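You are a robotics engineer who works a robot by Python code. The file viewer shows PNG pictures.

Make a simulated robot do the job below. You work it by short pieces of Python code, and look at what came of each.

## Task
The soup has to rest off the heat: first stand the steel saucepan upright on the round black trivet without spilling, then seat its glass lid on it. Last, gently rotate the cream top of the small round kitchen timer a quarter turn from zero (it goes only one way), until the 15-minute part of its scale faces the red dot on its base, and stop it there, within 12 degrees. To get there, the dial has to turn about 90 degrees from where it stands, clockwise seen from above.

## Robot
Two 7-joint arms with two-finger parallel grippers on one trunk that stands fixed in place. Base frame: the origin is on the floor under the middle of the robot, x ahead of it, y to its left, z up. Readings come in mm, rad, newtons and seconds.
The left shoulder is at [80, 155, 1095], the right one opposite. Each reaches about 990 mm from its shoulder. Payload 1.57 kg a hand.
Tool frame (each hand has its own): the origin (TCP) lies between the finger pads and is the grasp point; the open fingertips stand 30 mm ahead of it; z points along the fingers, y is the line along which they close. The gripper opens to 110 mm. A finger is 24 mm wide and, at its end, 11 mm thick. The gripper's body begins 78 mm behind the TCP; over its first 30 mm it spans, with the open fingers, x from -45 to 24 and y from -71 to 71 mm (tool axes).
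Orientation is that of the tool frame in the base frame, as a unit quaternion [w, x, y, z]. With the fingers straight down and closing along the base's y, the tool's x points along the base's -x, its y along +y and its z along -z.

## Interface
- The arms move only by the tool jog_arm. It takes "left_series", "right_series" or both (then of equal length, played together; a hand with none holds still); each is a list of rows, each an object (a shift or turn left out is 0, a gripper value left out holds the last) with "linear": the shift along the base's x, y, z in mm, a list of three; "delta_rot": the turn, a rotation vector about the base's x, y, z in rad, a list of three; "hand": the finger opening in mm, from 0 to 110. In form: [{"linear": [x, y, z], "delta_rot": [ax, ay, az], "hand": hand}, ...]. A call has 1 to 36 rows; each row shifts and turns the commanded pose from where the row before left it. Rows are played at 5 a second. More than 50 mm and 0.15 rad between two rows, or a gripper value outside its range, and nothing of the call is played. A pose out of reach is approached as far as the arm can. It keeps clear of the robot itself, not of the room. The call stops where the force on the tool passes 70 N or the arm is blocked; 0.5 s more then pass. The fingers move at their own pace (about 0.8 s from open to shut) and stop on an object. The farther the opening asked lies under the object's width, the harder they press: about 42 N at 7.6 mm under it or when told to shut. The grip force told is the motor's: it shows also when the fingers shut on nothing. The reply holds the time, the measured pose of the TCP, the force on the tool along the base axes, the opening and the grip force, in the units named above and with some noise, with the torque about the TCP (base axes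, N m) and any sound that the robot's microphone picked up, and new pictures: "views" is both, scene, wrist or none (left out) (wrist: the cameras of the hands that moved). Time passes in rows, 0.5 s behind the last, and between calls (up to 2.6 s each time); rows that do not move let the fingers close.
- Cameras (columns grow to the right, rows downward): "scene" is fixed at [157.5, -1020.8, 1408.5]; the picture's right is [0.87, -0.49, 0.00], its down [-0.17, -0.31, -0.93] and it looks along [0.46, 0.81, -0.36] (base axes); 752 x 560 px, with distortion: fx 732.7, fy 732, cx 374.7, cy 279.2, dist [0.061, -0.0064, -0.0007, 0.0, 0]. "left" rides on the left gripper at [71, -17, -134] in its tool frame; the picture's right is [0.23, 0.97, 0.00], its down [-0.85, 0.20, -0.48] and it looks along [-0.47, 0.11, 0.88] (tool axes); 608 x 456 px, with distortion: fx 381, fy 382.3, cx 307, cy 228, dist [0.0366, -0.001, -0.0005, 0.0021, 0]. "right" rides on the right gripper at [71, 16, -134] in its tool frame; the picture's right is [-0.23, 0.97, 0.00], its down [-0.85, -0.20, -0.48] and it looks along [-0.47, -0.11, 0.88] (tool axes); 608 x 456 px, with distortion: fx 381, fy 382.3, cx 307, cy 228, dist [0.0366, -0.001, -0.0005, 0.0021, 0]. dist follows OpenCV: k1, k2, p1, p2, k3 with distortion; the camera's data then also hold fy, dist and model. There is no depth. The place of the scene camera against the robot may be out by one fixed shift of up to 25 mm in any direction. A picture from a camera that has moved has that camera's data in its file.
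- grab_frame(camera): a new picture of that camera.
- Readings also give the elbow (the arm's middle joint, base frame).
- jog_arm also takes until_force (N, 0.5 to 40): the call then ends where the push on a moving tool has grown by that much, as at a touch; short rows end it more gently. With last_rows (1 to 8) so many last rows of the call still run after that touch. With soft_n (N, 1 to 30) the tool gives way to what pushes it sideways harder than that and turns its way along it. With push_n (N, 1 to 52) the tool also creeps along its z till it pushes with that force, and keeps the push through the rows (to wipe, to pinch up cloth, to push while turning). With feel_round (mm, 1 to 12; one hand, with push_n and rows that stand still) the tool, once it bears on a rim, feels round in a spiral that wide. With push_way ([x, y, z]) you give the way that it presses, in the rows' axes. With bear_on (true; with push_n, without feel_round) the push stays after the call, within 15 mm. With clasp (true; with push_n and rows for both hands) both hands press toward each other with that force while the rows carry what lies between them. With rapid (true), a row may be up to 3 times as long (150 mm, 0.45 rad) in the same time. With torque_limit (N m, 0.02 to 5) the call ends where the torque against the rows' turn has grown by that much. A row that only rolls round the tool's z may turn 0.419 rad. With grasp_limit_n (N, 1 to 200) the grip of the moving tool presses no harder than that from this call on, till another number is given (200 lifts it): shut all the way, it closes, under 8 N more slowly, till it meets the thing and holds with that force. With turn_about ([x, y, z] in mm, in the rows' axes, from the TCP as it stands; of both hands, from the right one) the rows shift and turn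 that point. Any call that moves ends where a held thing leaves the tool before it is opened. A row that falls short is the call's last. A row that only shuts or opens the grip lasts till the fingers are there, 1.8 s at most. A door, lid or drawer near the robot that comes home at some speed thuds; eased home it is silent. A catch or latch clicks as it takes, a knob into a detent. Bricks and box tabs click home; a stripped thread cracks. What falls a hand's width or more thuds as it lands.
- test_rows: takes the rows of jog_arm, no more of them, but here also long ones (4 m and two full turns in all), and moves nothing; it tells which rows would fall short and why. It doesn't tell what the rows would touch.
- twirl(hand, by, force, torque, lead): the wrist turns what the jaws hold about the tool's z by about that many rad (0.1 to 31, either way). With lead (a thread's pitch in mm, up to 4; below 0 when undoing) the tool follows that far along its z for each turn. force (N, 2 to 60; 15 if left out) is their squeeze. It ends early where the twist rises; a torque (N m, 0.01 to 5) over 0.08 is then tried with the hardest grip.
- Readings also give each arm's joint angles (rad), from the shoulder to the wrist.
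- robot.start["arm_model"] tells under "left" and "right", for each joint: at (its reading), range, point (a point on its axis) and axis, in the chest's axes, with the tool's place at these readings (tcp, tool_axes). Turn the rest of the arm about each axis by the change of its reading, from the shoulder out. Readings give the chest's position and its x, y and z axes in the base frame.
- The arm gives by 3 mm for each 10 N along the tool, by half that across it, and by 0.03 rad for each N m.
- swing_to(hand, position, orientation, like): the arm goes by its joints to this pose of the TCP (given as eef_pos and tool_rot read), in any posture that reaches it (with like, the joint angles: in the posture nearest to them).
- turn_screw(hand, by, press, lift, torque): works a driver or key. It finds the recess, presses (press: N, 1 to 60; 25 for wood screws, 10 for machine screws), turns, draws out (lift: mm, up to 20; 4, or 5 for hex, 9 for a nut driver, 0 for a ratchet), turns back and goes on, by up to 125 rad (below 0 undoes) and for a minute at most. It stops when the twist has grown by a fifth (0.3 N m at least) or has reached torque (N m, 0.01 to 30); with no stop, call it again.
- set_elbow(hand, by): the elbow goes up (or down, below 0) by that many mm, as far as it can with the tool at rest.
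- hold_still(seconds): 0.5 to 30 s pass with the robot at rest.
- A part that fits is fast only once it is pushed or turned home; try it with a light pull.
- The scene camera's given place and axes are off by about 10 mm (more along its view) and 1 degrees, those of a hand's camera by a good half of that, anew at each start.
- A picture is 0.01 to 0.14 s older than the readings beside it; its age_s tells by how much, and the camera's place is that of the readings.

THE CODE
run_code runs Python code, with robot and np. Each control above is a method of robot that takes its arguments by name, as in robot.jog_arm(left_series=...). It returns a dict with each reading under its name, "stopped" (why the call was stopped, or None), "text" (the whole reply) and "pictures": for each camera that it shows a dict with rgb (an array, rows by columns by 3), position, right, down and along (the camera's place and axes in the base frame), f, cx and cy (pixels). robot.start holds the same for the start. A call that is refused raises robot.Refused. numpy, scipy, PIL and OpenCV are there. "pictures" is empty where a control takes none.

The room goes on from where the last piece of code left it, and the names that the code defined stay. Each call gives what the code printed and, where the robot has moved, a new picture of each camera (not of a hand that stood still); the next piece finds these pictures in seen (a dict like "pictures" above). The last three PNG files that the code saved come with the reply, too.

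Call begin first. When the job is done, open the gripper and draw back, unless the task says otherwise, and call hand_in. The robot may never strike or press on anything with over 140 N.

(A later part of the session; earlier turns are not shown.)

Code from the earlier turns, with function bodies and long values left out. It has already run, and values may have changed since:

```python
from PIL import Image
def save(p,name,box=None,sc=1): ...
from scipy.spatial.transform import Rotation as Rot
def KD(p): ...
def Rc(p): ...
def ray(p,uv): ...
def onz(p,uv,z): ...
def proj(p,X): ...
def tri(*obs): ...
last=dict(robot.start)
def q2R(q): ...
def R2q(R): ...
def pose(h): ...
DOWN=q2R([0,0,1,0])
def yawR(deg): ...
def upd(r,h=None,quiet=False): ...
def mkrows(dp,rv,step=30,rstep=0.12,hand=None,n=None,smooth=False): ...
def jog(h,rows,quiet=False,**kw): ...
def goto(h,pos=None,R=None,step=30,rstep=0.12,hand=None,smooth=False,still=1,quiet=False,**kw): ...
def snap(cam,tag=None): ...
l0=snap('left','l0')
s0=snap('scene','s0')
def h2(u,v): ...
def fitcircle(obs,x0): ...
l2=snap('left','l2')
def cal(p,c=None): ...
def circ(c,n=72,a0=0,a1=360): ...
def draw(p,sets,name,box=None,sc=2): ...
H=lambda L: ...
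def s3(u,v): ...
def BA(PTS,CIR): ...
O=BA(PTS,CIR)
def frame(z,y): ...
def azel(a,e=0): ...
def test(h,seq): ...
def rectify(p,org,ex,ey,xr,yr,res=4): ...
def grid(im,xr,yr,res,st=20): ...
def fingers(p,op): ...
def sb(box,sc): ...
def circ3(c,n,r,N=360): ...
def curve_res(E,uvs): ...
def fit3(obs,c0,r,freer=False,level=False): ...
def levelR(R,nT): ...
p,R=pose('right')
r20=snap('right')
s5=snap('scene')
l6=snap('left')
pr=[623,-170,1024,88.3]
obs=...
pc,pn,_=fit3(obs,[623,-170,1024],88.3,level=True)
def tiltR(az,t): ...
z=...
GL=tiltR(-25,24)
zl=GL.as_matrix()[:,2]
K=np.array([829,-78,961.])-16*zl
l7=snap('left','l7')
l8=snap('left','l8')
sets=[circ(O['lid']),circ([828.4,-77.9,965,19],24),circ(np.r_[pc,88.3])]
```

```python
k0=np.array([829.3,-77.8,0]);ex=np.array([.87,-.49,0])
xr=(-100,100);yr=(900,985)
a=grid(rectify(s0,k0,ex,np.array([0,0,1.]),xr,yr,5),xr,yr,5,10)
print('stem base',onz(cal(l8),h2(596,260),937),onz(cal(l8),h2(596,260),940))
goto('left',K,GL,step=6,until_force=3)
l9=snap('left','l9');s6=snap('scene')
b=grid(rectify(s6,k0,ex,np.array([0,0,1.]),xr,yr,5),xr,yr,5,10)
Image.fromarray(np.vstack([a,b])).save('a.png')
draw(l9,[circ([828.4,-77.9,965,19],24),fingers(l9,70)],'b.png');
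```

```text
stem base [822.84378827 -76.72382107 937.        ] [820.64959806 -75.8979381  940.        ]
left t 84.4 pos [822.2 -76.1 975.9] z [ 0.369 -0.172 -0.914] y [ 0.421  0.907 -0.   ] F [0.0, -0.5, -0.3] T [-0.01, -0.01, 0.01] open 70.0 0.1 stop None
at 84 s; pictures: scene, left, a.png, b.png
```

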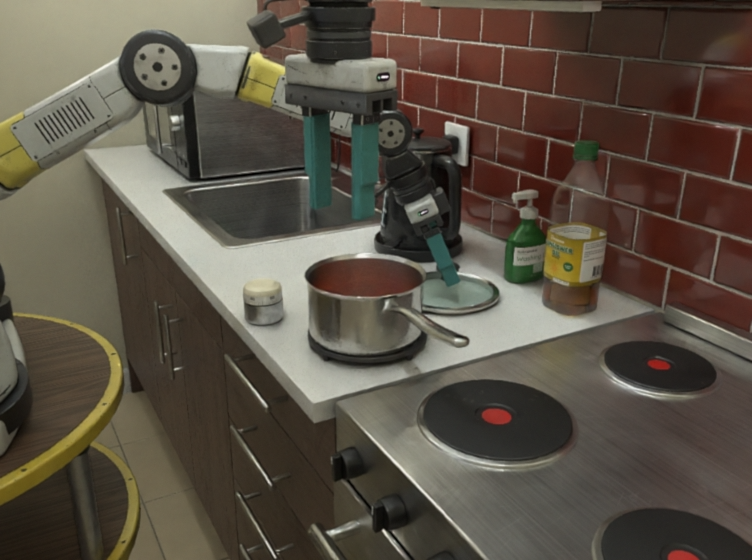

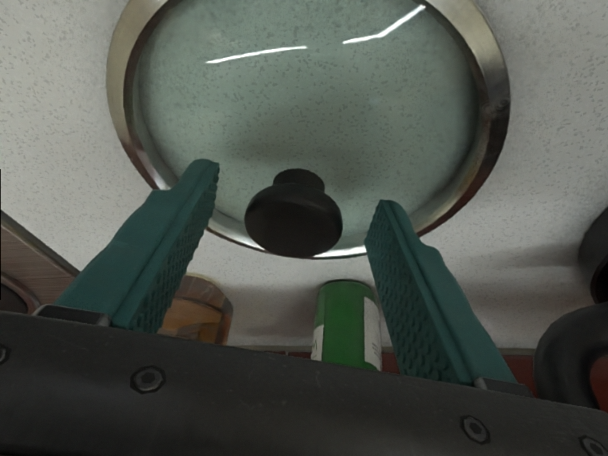

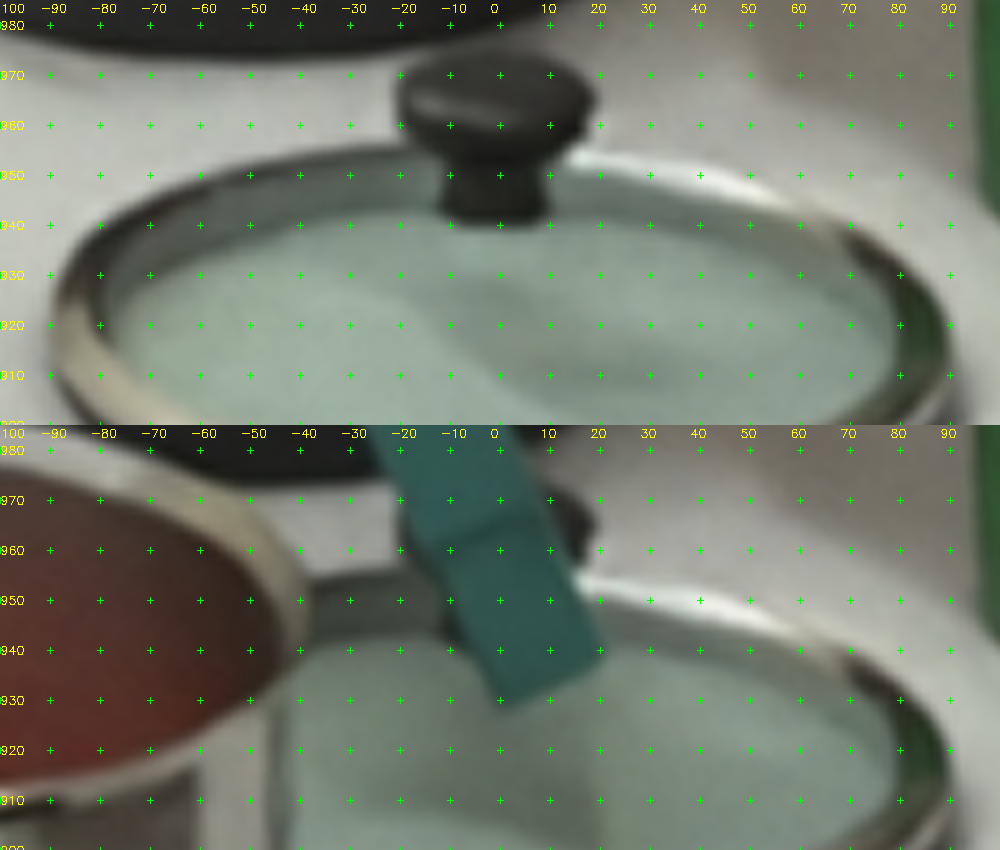

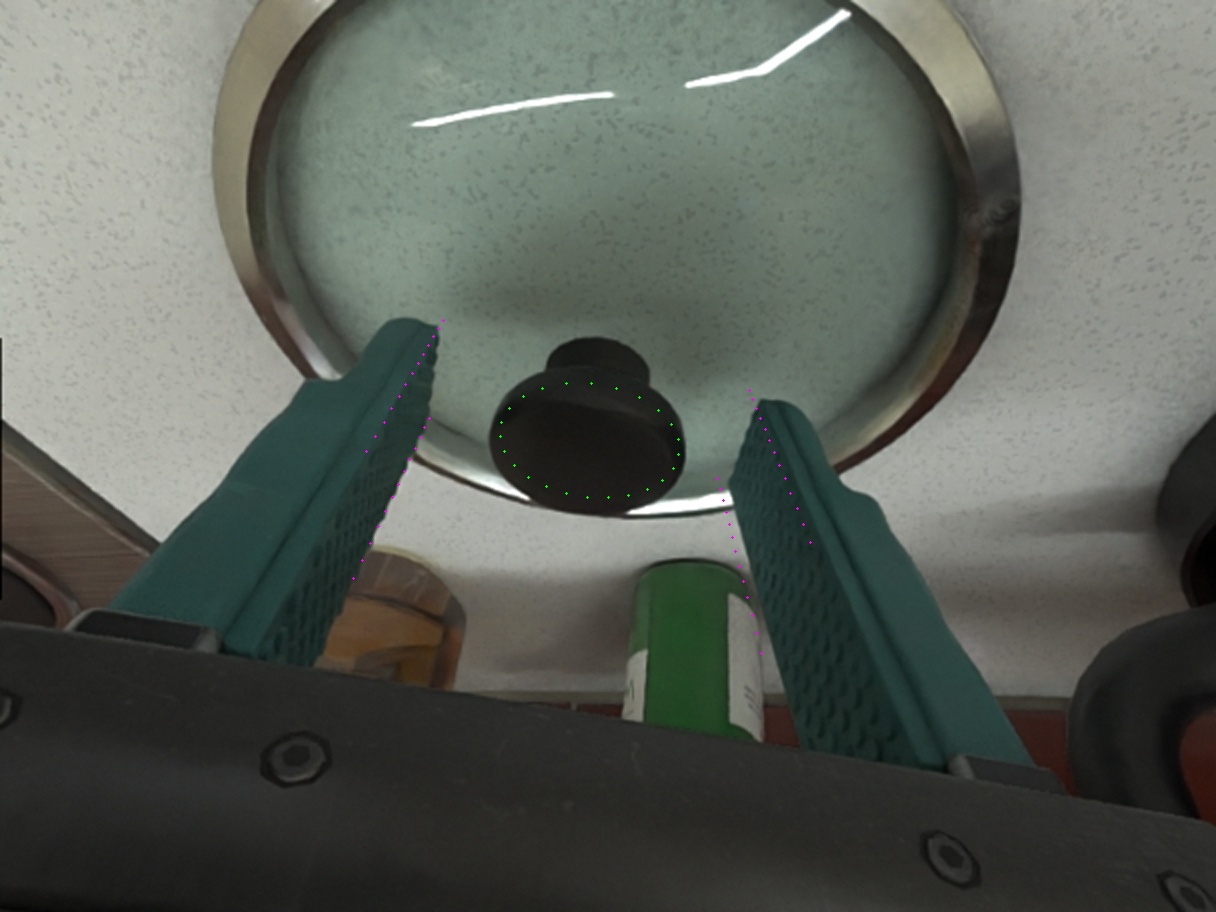

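```python
jog('left',[{'linear':[0,0.5,1.5],'hand':50},{},{}])
jog('left',[{'hand':42},{},{}])
jog('left',[{'hand':30},{},{},{}])
l10=snap('left','l10')
jog('left',mkrows([0,0,30],[0,0,0],step=8,smooth=True)+[{},{},{}])
l11=snap('left','l11');s7=snap('scene')
save(l10,'a.png',None,2);save(l11,'b.png',None,2);save(s7,'c.png',(360,190,560,340),5)
```

```text
left t 85.1 pos [823.2 -75.1 975.9] z [ 0.366 -0.174 -0.914] y [ 0.424  0.906 -0.002] F [-1.1, 0.4, 0.4] T [-0.03, 0.02, 0.0] open 50.2 0.0 stop None
    left_mean force: [-0.4, 0.05, -0.04]
    right_mean force: [0.0, -0.25, 0.35]
left t 86.1 pos [822.9 -75.9 977.2] z [ 0.365 -0.172 -0.915] y [ 0.425  0.905 -0.   ] F [0.4, 0.9, 0.3] T [0.02, -0.01, -0.03] open 42.1 0.0 stop None
    left_mean force: [0.06, 0.1, 0.03]
    right_mean force: [0.03, -0.23, 0.23]
left t 87.8 pos [823.2 -75.5 977.2] z [ 0.365 -0.172 -0.915] y [ 0.425  0.905 -0.   ] F [-1.0, 0.2, 1.8] T [0.34, 0.02, 0.12] open 39.9 41.6 stop None
    left_mean force: [-0.23, 0.03, 0.38]
    right_mean force: [0.15, -0.08, -0.16]
left t 89.6 pos [ 822.8  -76.3 1006.3] z [ 0.368 -0.172 -0.914] y [0.425 0.905 0.001] F [0.6, 0.6, -2.9] T [0.0, 0.02, -0.04] open 39.9 42.0 stop None
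    left_mean force: [0.13, -0.07, -2.89]
    right_mean force: [0.02, -0.3, -0.1]
at 90 s; pictures: scene, left, a.png, b.png, c.png
```

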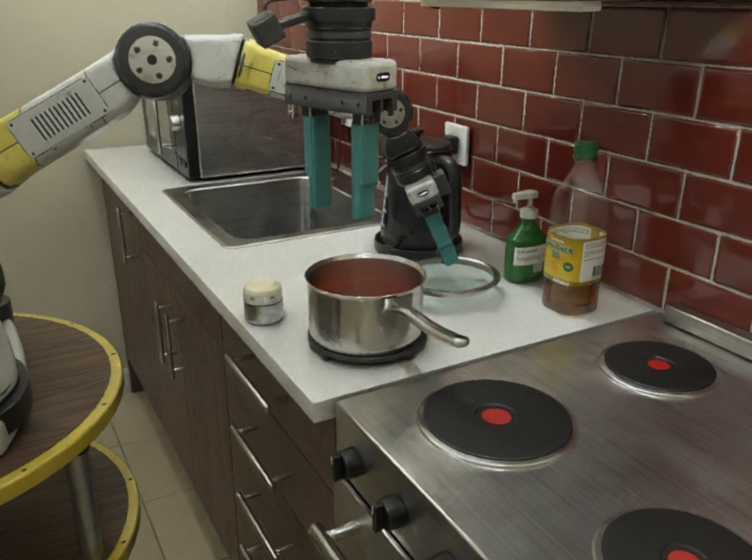

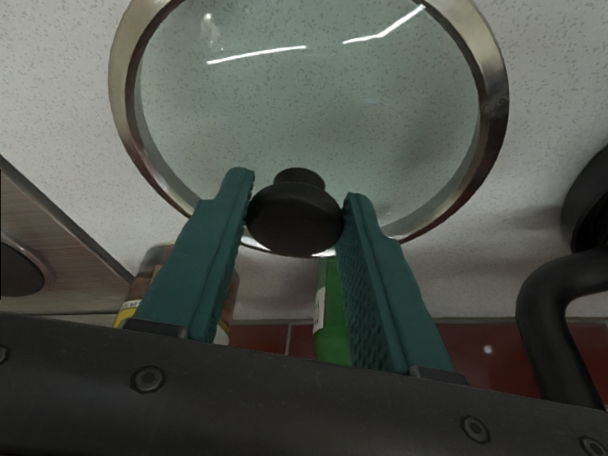

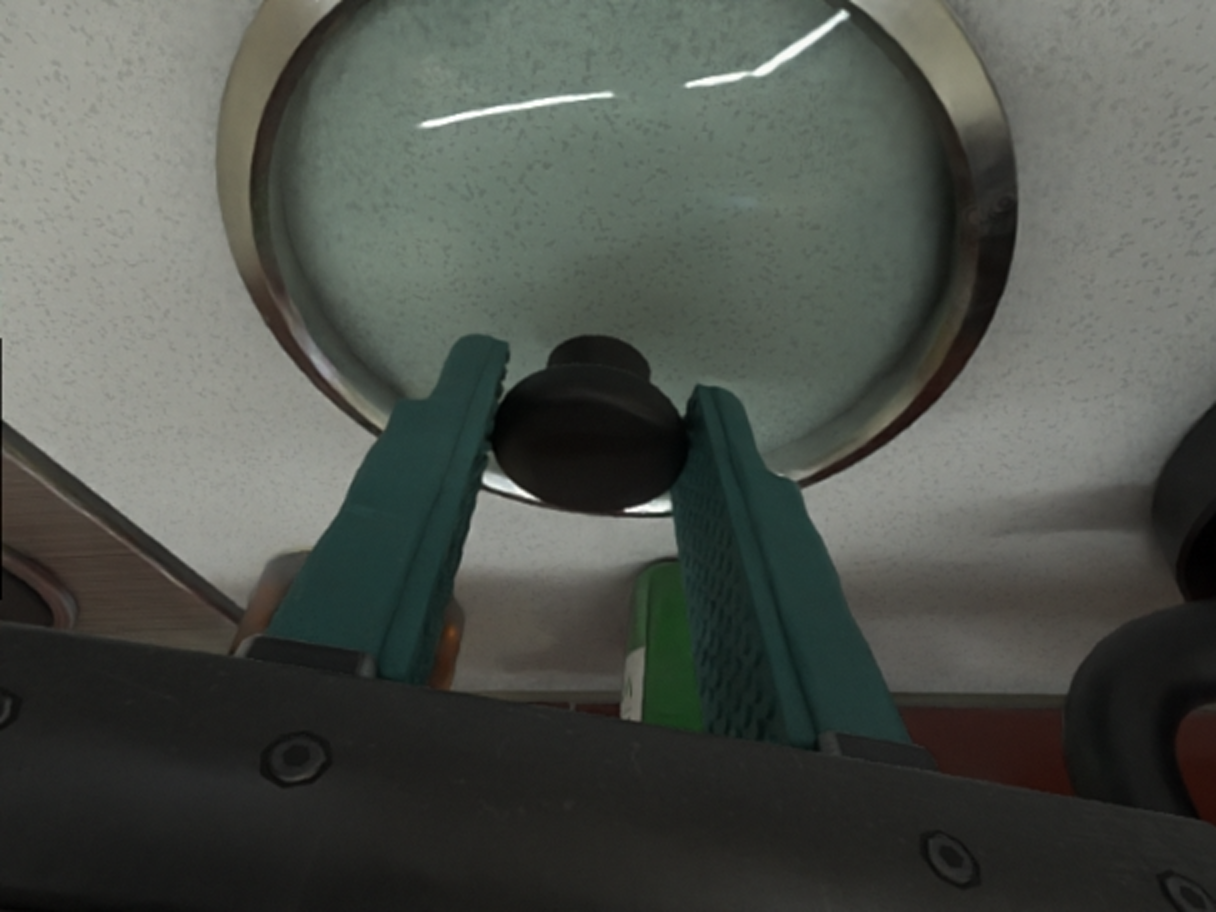

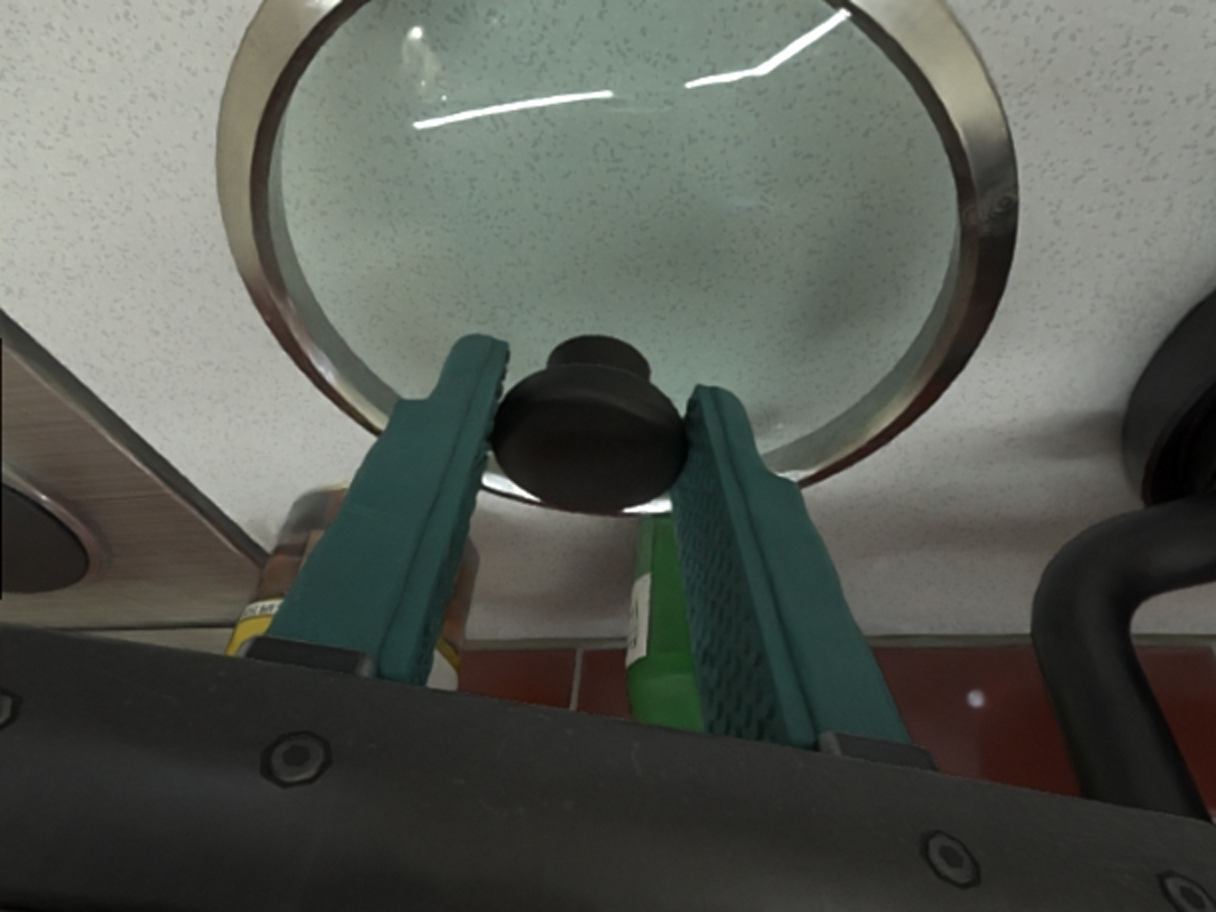

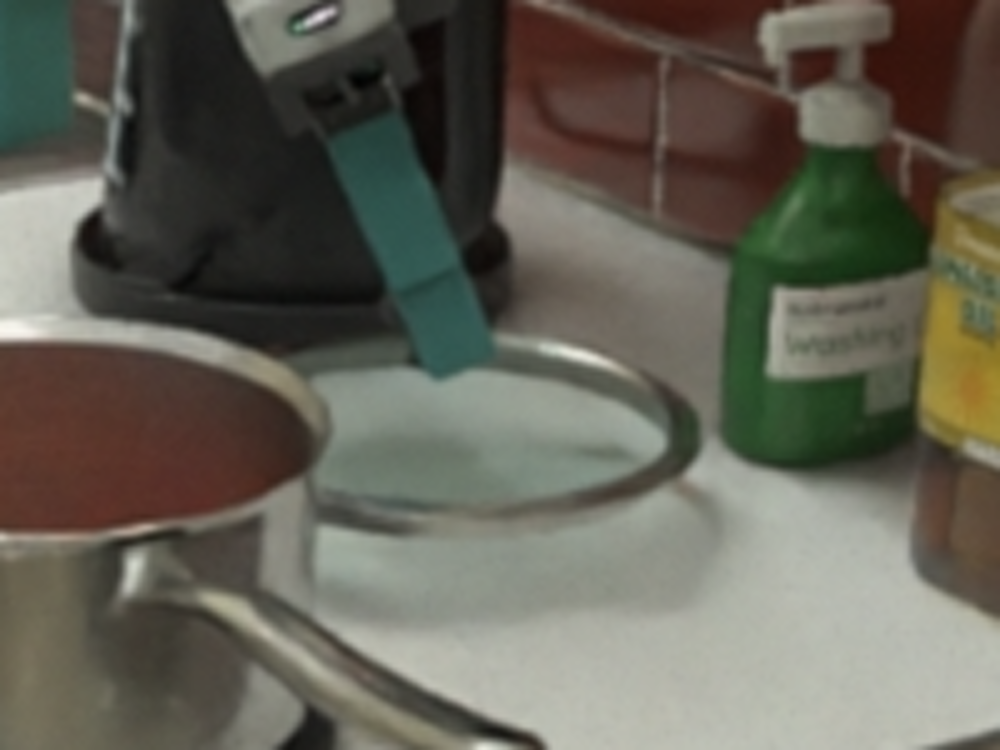

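```python
lidT=l10['Rt'].inv().apply(np.array([829.6,-77.6,920])-l10['tcp']); lidN=l10['Rt'].inv().apply([0,0,1.])
goto('left',[822,-76,1130],GL,step=25,smooth=True)
tg=np.r_[pc[:2],1023+35]-GL.apply(lidT);print(tg)
goto('left',tg+[0,0,12],GL,step=25,smooth=True,still=2)
goto('right',[500,-310,1170],tiltR(45,18),hand=110)
l12=snap('left','l12');s8=snap('scene');r21=snap('right')
def lidsets(p):
    c=p['tcp']+p['Rt'].apply(lidT);n=p['Rt'].apply(lidN);print('lid',c.round(1),n.round(3))
    return [circ3(c,n,90.5,72),circ(np.r_[pc,88.3])]
sets=lidsets(l12)
draw(l12,sets,'a.png');draw(s8,sets,'b.png',(270,170,490,340),5);draw(r21,sets,'c.png');
```

```text
left t 91.5 pos [ 824.   -74.8 1130.8] z [ 0.369 -0.172 -0.914] y [0.423 0.906 0.   ] F [-0.2, -0.8, -2.8] T [0.03, 0.04, -0.01] open 39.9 41.3 stop None
[ 614.48155407 -166.76431549 1115.17308526]
left t 95.0 pos [ 612.2 -167.4 1126.7] z [ 0.368 -0.174 -0.913] y [ 0.425  0.905 -0.001] F [0.3, -0.4, -2.6] T [0.03, 0.03, -0.01] open 39.9 41.7 stop None
    left_mean force: [-0.17, 0.16, -2.93]
    right_mean force: [0.48, 0.26, 0.13]
right t 96.5 pos [ 500.2 -309.8 1168.8] z [ 0.221  0.215 -0.951] y [-0.705  0.709 -0.003] F [-0.6, 0.0, -0.2] T [-0.02, 0.0, -0.01] open 109.7 0.0 stop None
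lid [ 618.9 -169.7 1069.6] [-0.003  0.003  1.   ]
at 96 s; pictures: scene, right, left, a.png, b.png, c.png
```

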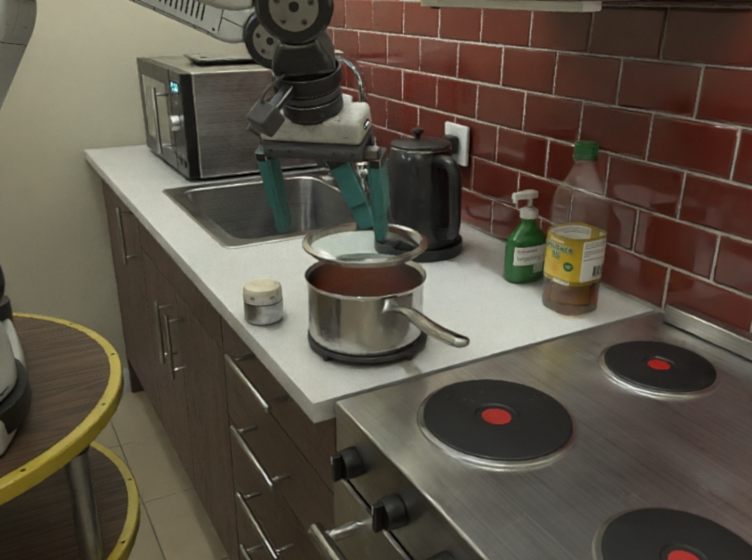

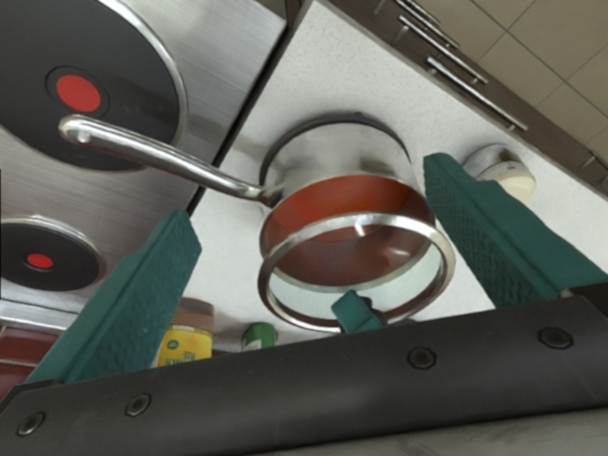

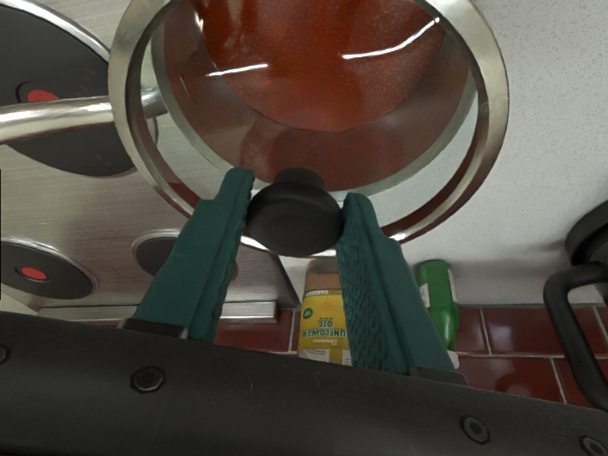

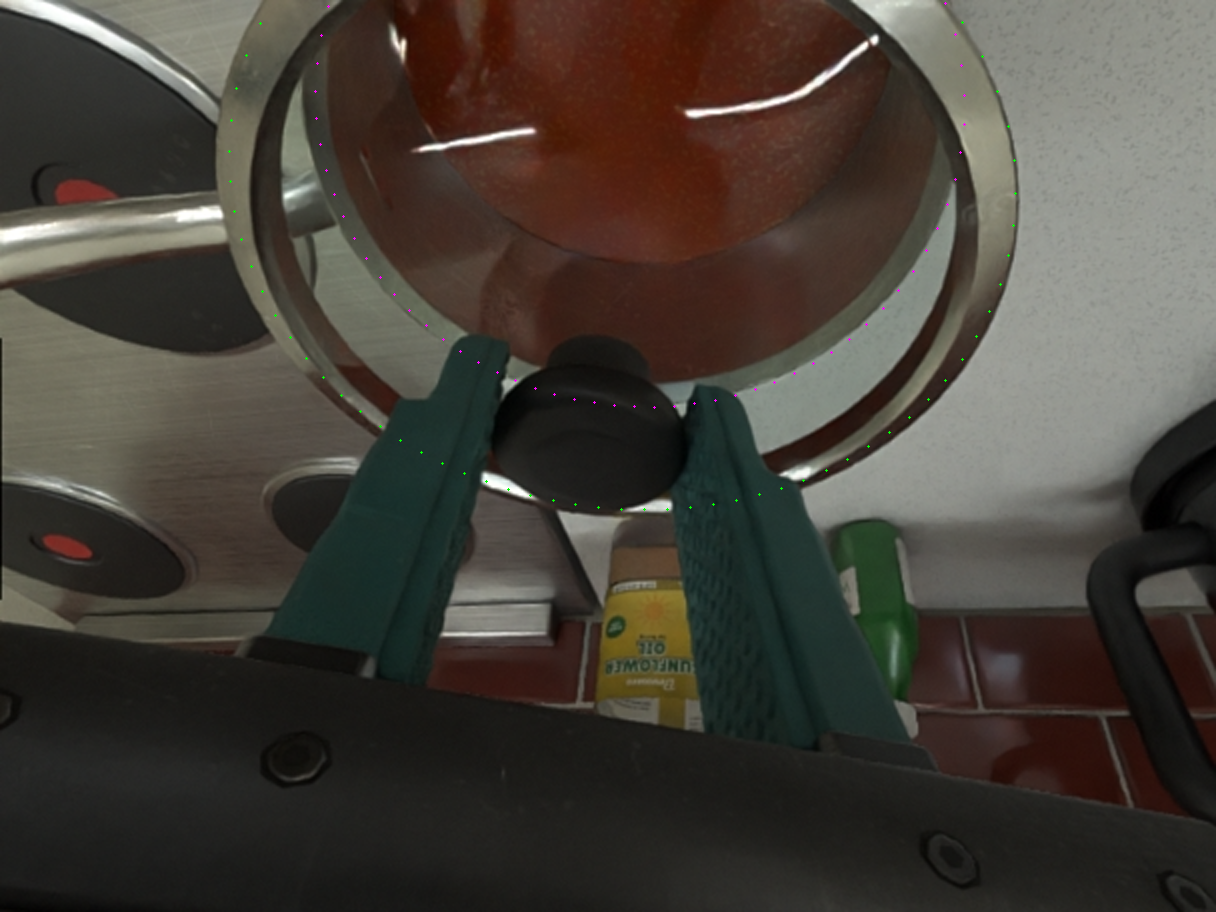

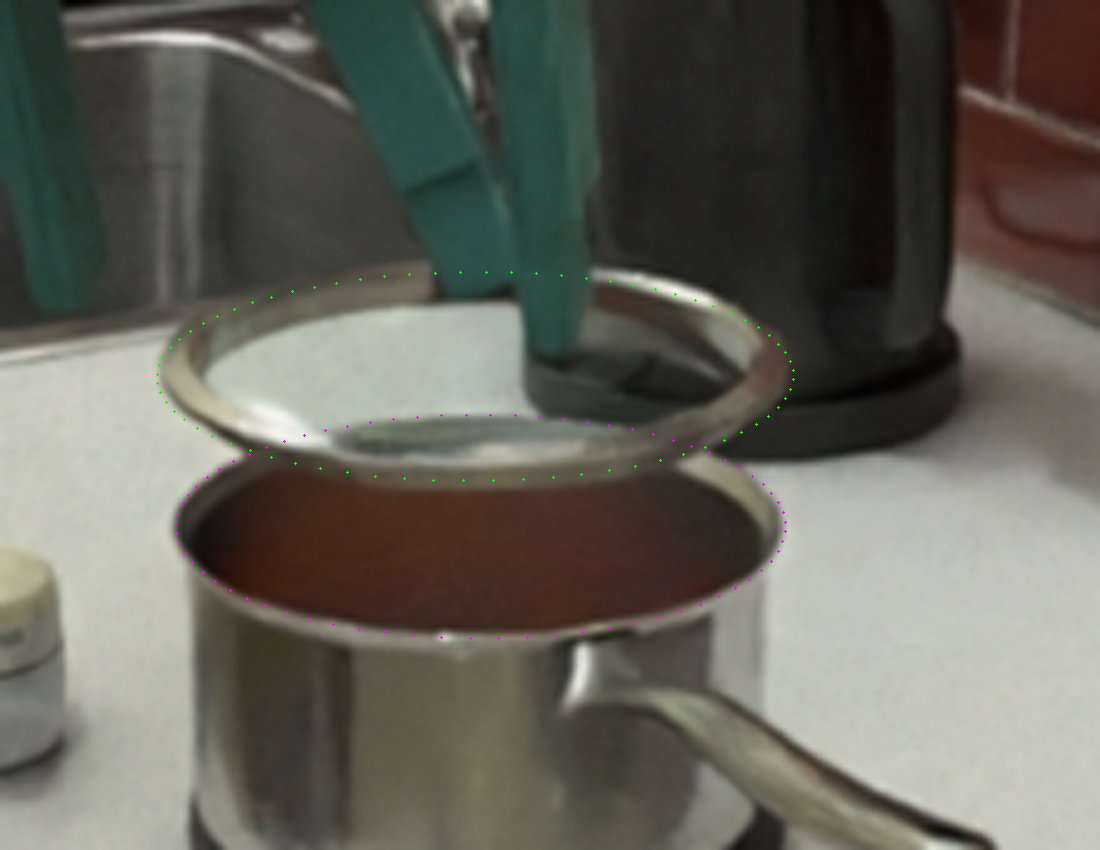

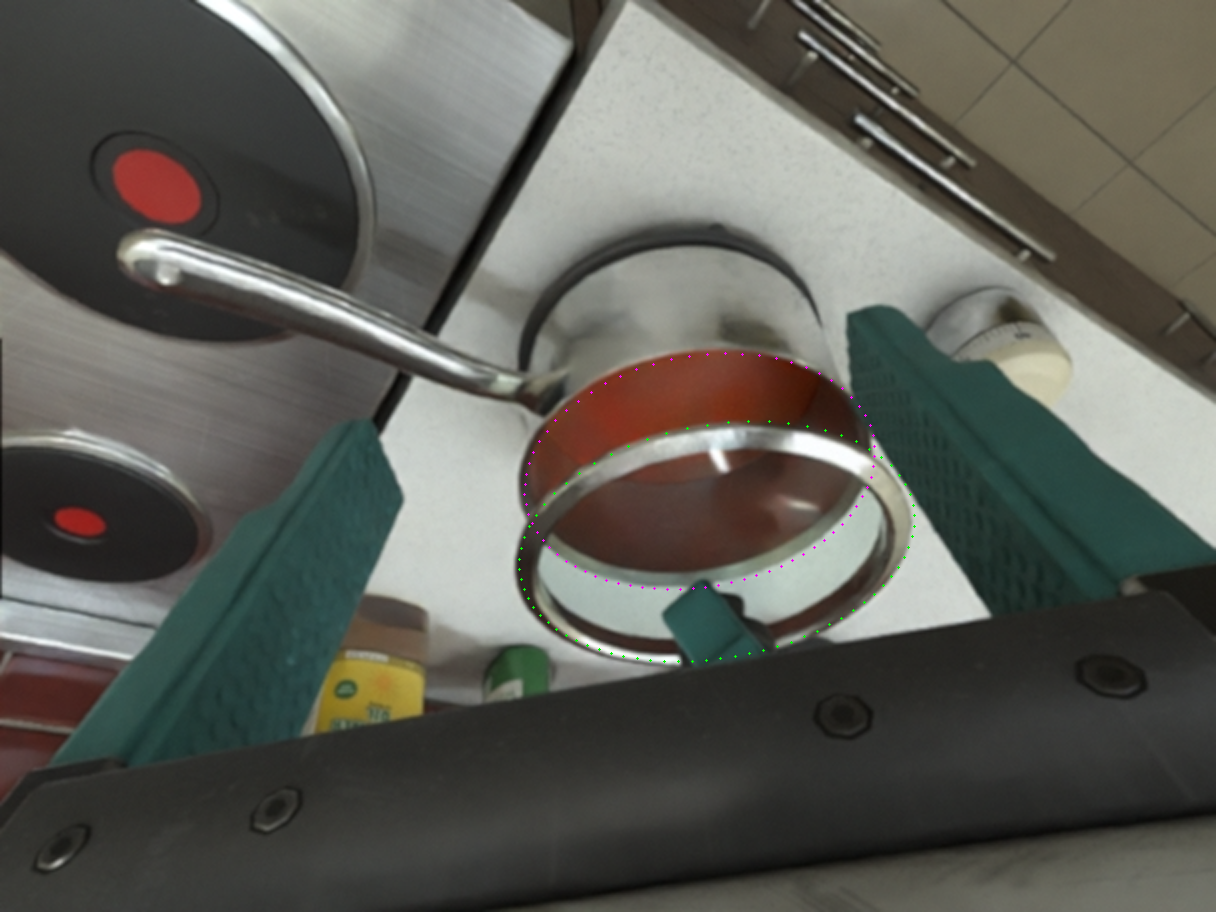

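```python
S8=sb((270,170),5)
pobs=[(l12,H([(302,100),(330,205),(400,310),(440,343),(790,369),(880,298),(935,225)])),
 (s8,S8([(173,524),(783,525),(480,416),(470,641),(260,608),(700,605)])),
 (r21,H([(519,490),(540,425),(620,372),(720,349),(810,368),(868,420),(650,586),(780,565),(570,562)]))]
lobs=[(l12,H([(216,150),(240,280),(300,370),(370,430),(640,517),(830,471),(960,378),(1019,200),(990,75),(945,3),(240,40)])),
 (s8,S8([(161,372),(794,372),(470,488),(250,450),(720,447),(300,280),(680,285)])),
 (r21,H([(515,570),(540,505),(630,445),(750,422),(860,445),(914,520),(870,600),(640,662),(550,630)]))]
pc2,_,_=fit3(pobs,pc,88.3,freer=True,level=True)
lc2,ln2,_=fit3(lobs,[619,-170,1070],91,freer=True)
d=pc2-lc2;print(d)
```

```text
c [ 619.6 -171.5 1023.4] n [ 0. -0.  1.] tilt 0.0 r 88.5 rms 0.83
c [ 619.5 -170.9 1071.5] n [-0.  0.  1.] tilt 0.0 r 91.8 rms 0.98
[ 1.67518457e-02 -5.93451184e-01 -4.80406556e+01]
at 96 s; pictures: none, as the robot has not moved
```

```python
jog('left',mkrows([0.3,-0.3,-32],[0,0,0],step=8,smooth=True)+[{},{}])
l13=snap('left');r22=snap('right');s9=snap('scene')
save(s9,'a.png',(270,190,490,360),5)
jog('left',[{'linear':[0,0,-1.0]}]*22,until_force=3)
upd(robot.hold_still(seconds=0.6),'left')
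l14=snap('left');r23=snap('right');s10=snap('scene')
save(s10,'b.png',(270,190,490,360),5);save(r23,'c.png',(220,100,500,340),4)
```

```text
left t 98.3 pos [ 611.3 -169.1 1094.5] z [ 0.369 -0.172 -0.914] y [0.423 0.906 0.   ] F [-0.4, -0.3, -3.0] T [-0.03, 0.03, 0.0] open 39.9 41.9 stop None
    left_mean force: [0.11, 0.28, -2.95]
    right_mean force: [0.08, 0.07, -0.31]
left t 102.3 pos [ 612.6 -168.9 1081.4] z [ 0.369 -0.172 -0.914] y [0.423 0.906 0.   ] F [0.2, 0.8, -2.0] T [0.01, -0.01, 0.02] open 39.9 42.1 stop stopped in row 17 (left hand): the force on the tool changed by as much as was asked; the commanded pose now lies on the row's line, as far along as the tool got
left t 102.9 pos [ 612.7 -168.6 1081.7] z [ 0.368 -0.172 -0.914] y [0.425 0.905 0.001] F [-0.2, 1.0, -2.9] T [0.04, 0.02, -0.03] open 39.9 41.7 stop None
    left_mean force: [-0.29, 0.18, -2.77]
    right_mean force: [0.13, -0.11, 0.15]
at 103 s; pictures: scene, left, a.png, b.png, c.png
```

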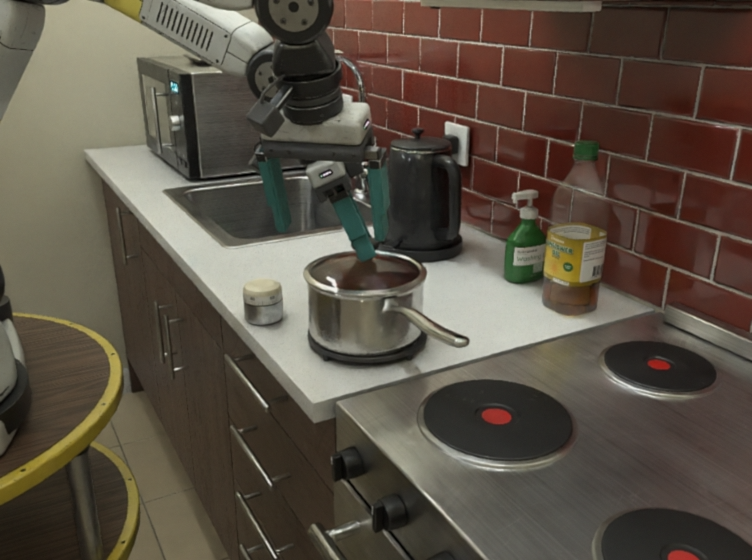

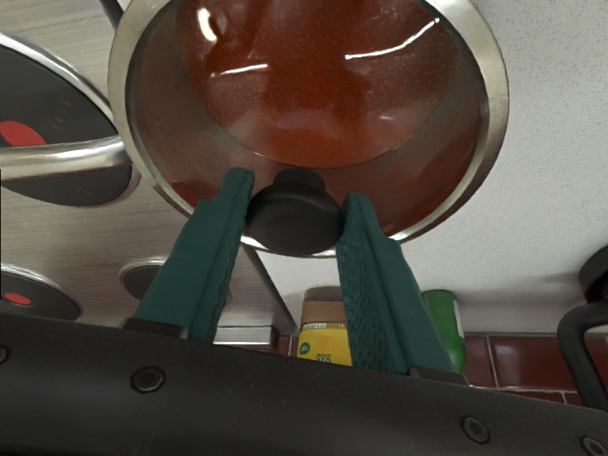

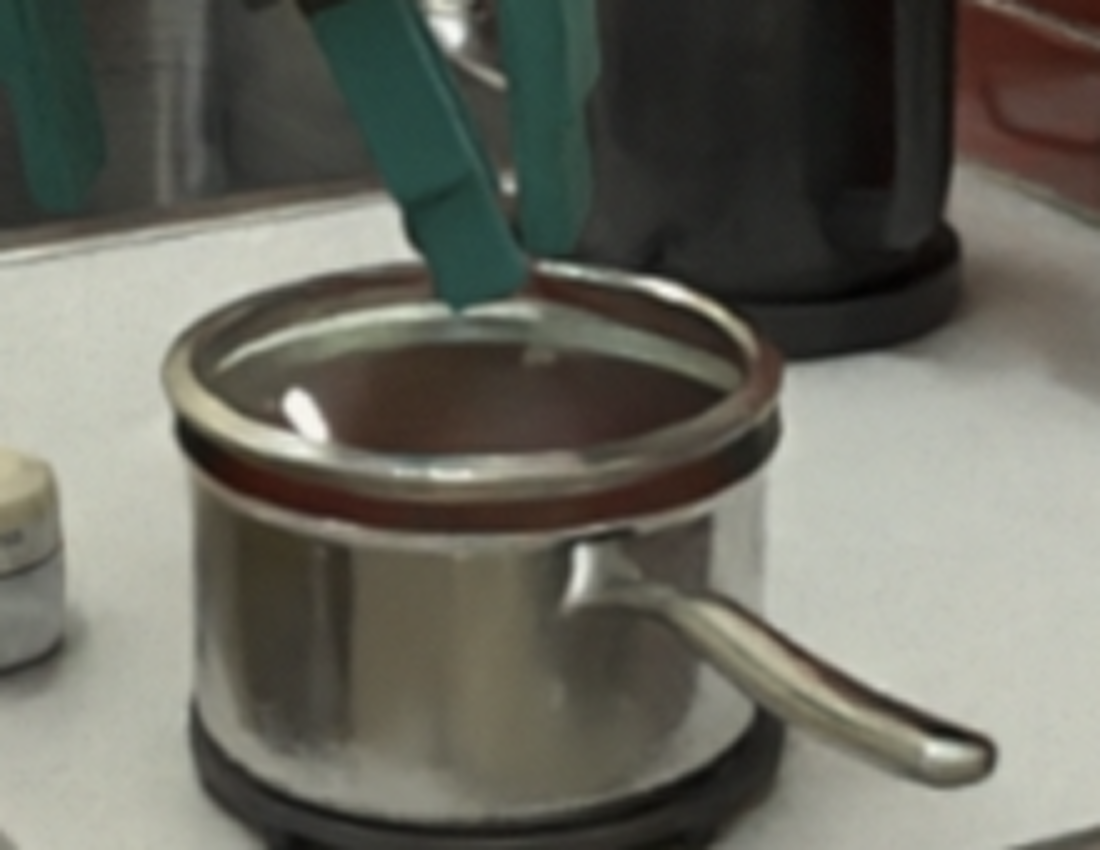

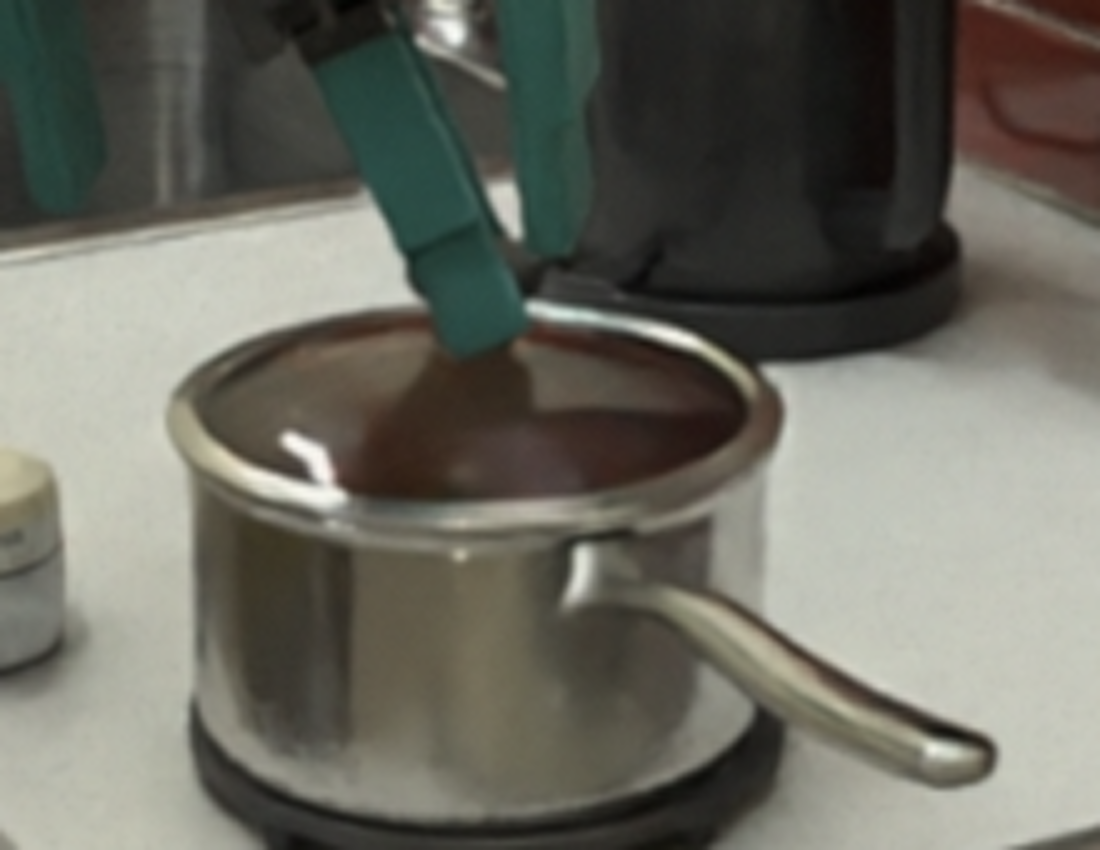

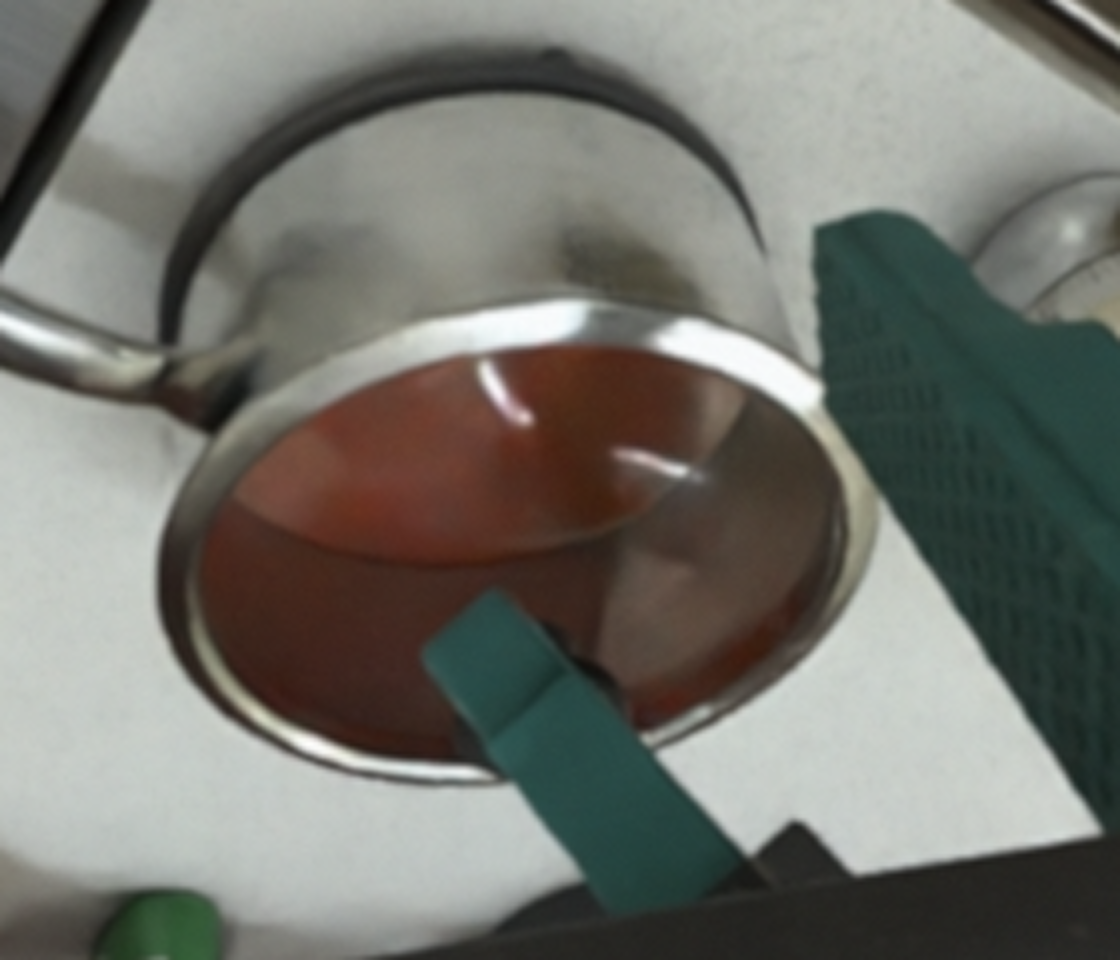

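```python
jog('left',[{'linear':[0,0,-0.6]}]*3+[{},{},{}])
if last['left_ft_force'][2]<2: jog('left',[{'linear':[0,0,-0.5]}]*2+[{},{},{}])
jog('left',[{'hand':44},{},{}])
jog('left',[{'hand':70},{},{}])
l15=snap('left')
p,R=pose('left')
goto('left',p-40*zl+[0,0,10],step=12)
goto('left',p+[-20,10,150],step=30)
l16=snap('left');r24=snap('right');s11=snap('scene')
save(l15,'a.png',None,2);save(s11,'b.png',(270,190,490,380),5);save(r24,'c.png',(220,100,500,340),4)
```

```text
left t 104.2 pos [ 612.4 -167.  1080.6] z [ 0.367 -0.172 -0.914] y [0.425 0.905 0.   ] F [-1.4, 0.0, 2.4] T [0.06, 0.04, 0.04] open 39.9 41.8 stop None
    left_mean force: [-1.31, 0.35, 1.73]
    right_mean force: [0.12, 0.08, -0.18]
left t 106.2 pos [ 610.8 -168.3 1081.8] z [ 0.367 -0.172 -0.914] y [0.425 0.905 0.   ] F [-0.2, -0.3, 0.4] T [0.0, 0.0, -0.04] open 43.9 0.0 stop None
    left_mean force: [0.25, -0.17, -0.71]
    right_mean force: [-0.2, 0.14, 0.15]
left t 107.5 pos [ 611.4 -167.1 1079.7] z [ 0.365 -0.17  -0.915] y [0.425 0.905 0.002] F [-0.2, 0.0, -0.4] T [0.0, 0.01, 0.02] open 70.1 0.0 stop None
    left_mean force: [0.24, 0.07, -0.01]
    right_mean force: [0.1, -0.26, -0.1]
left t 108.9 pos [ 597.4 -161.4 1125.1] z [ 0.365 -0.17  -0.915] y [0.425 0.905 0.002] F [-0.9, 0.5, 0.7] T [-0.02, 0.0, 0.05] open 70.1 0.0 stop None
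left t 110.2 pos [ 591.5 -157.3 1229.5] z [ 0.365 -0.17  -0.915] y [0.425 0.905 0.002] F [0.0, -0.7, 0.5] T [-0.01, -0.04, -0.01] open 70.1 0.1 stop None
at 110 s; pictures: scene, left, a.png, b.png, c.png
```

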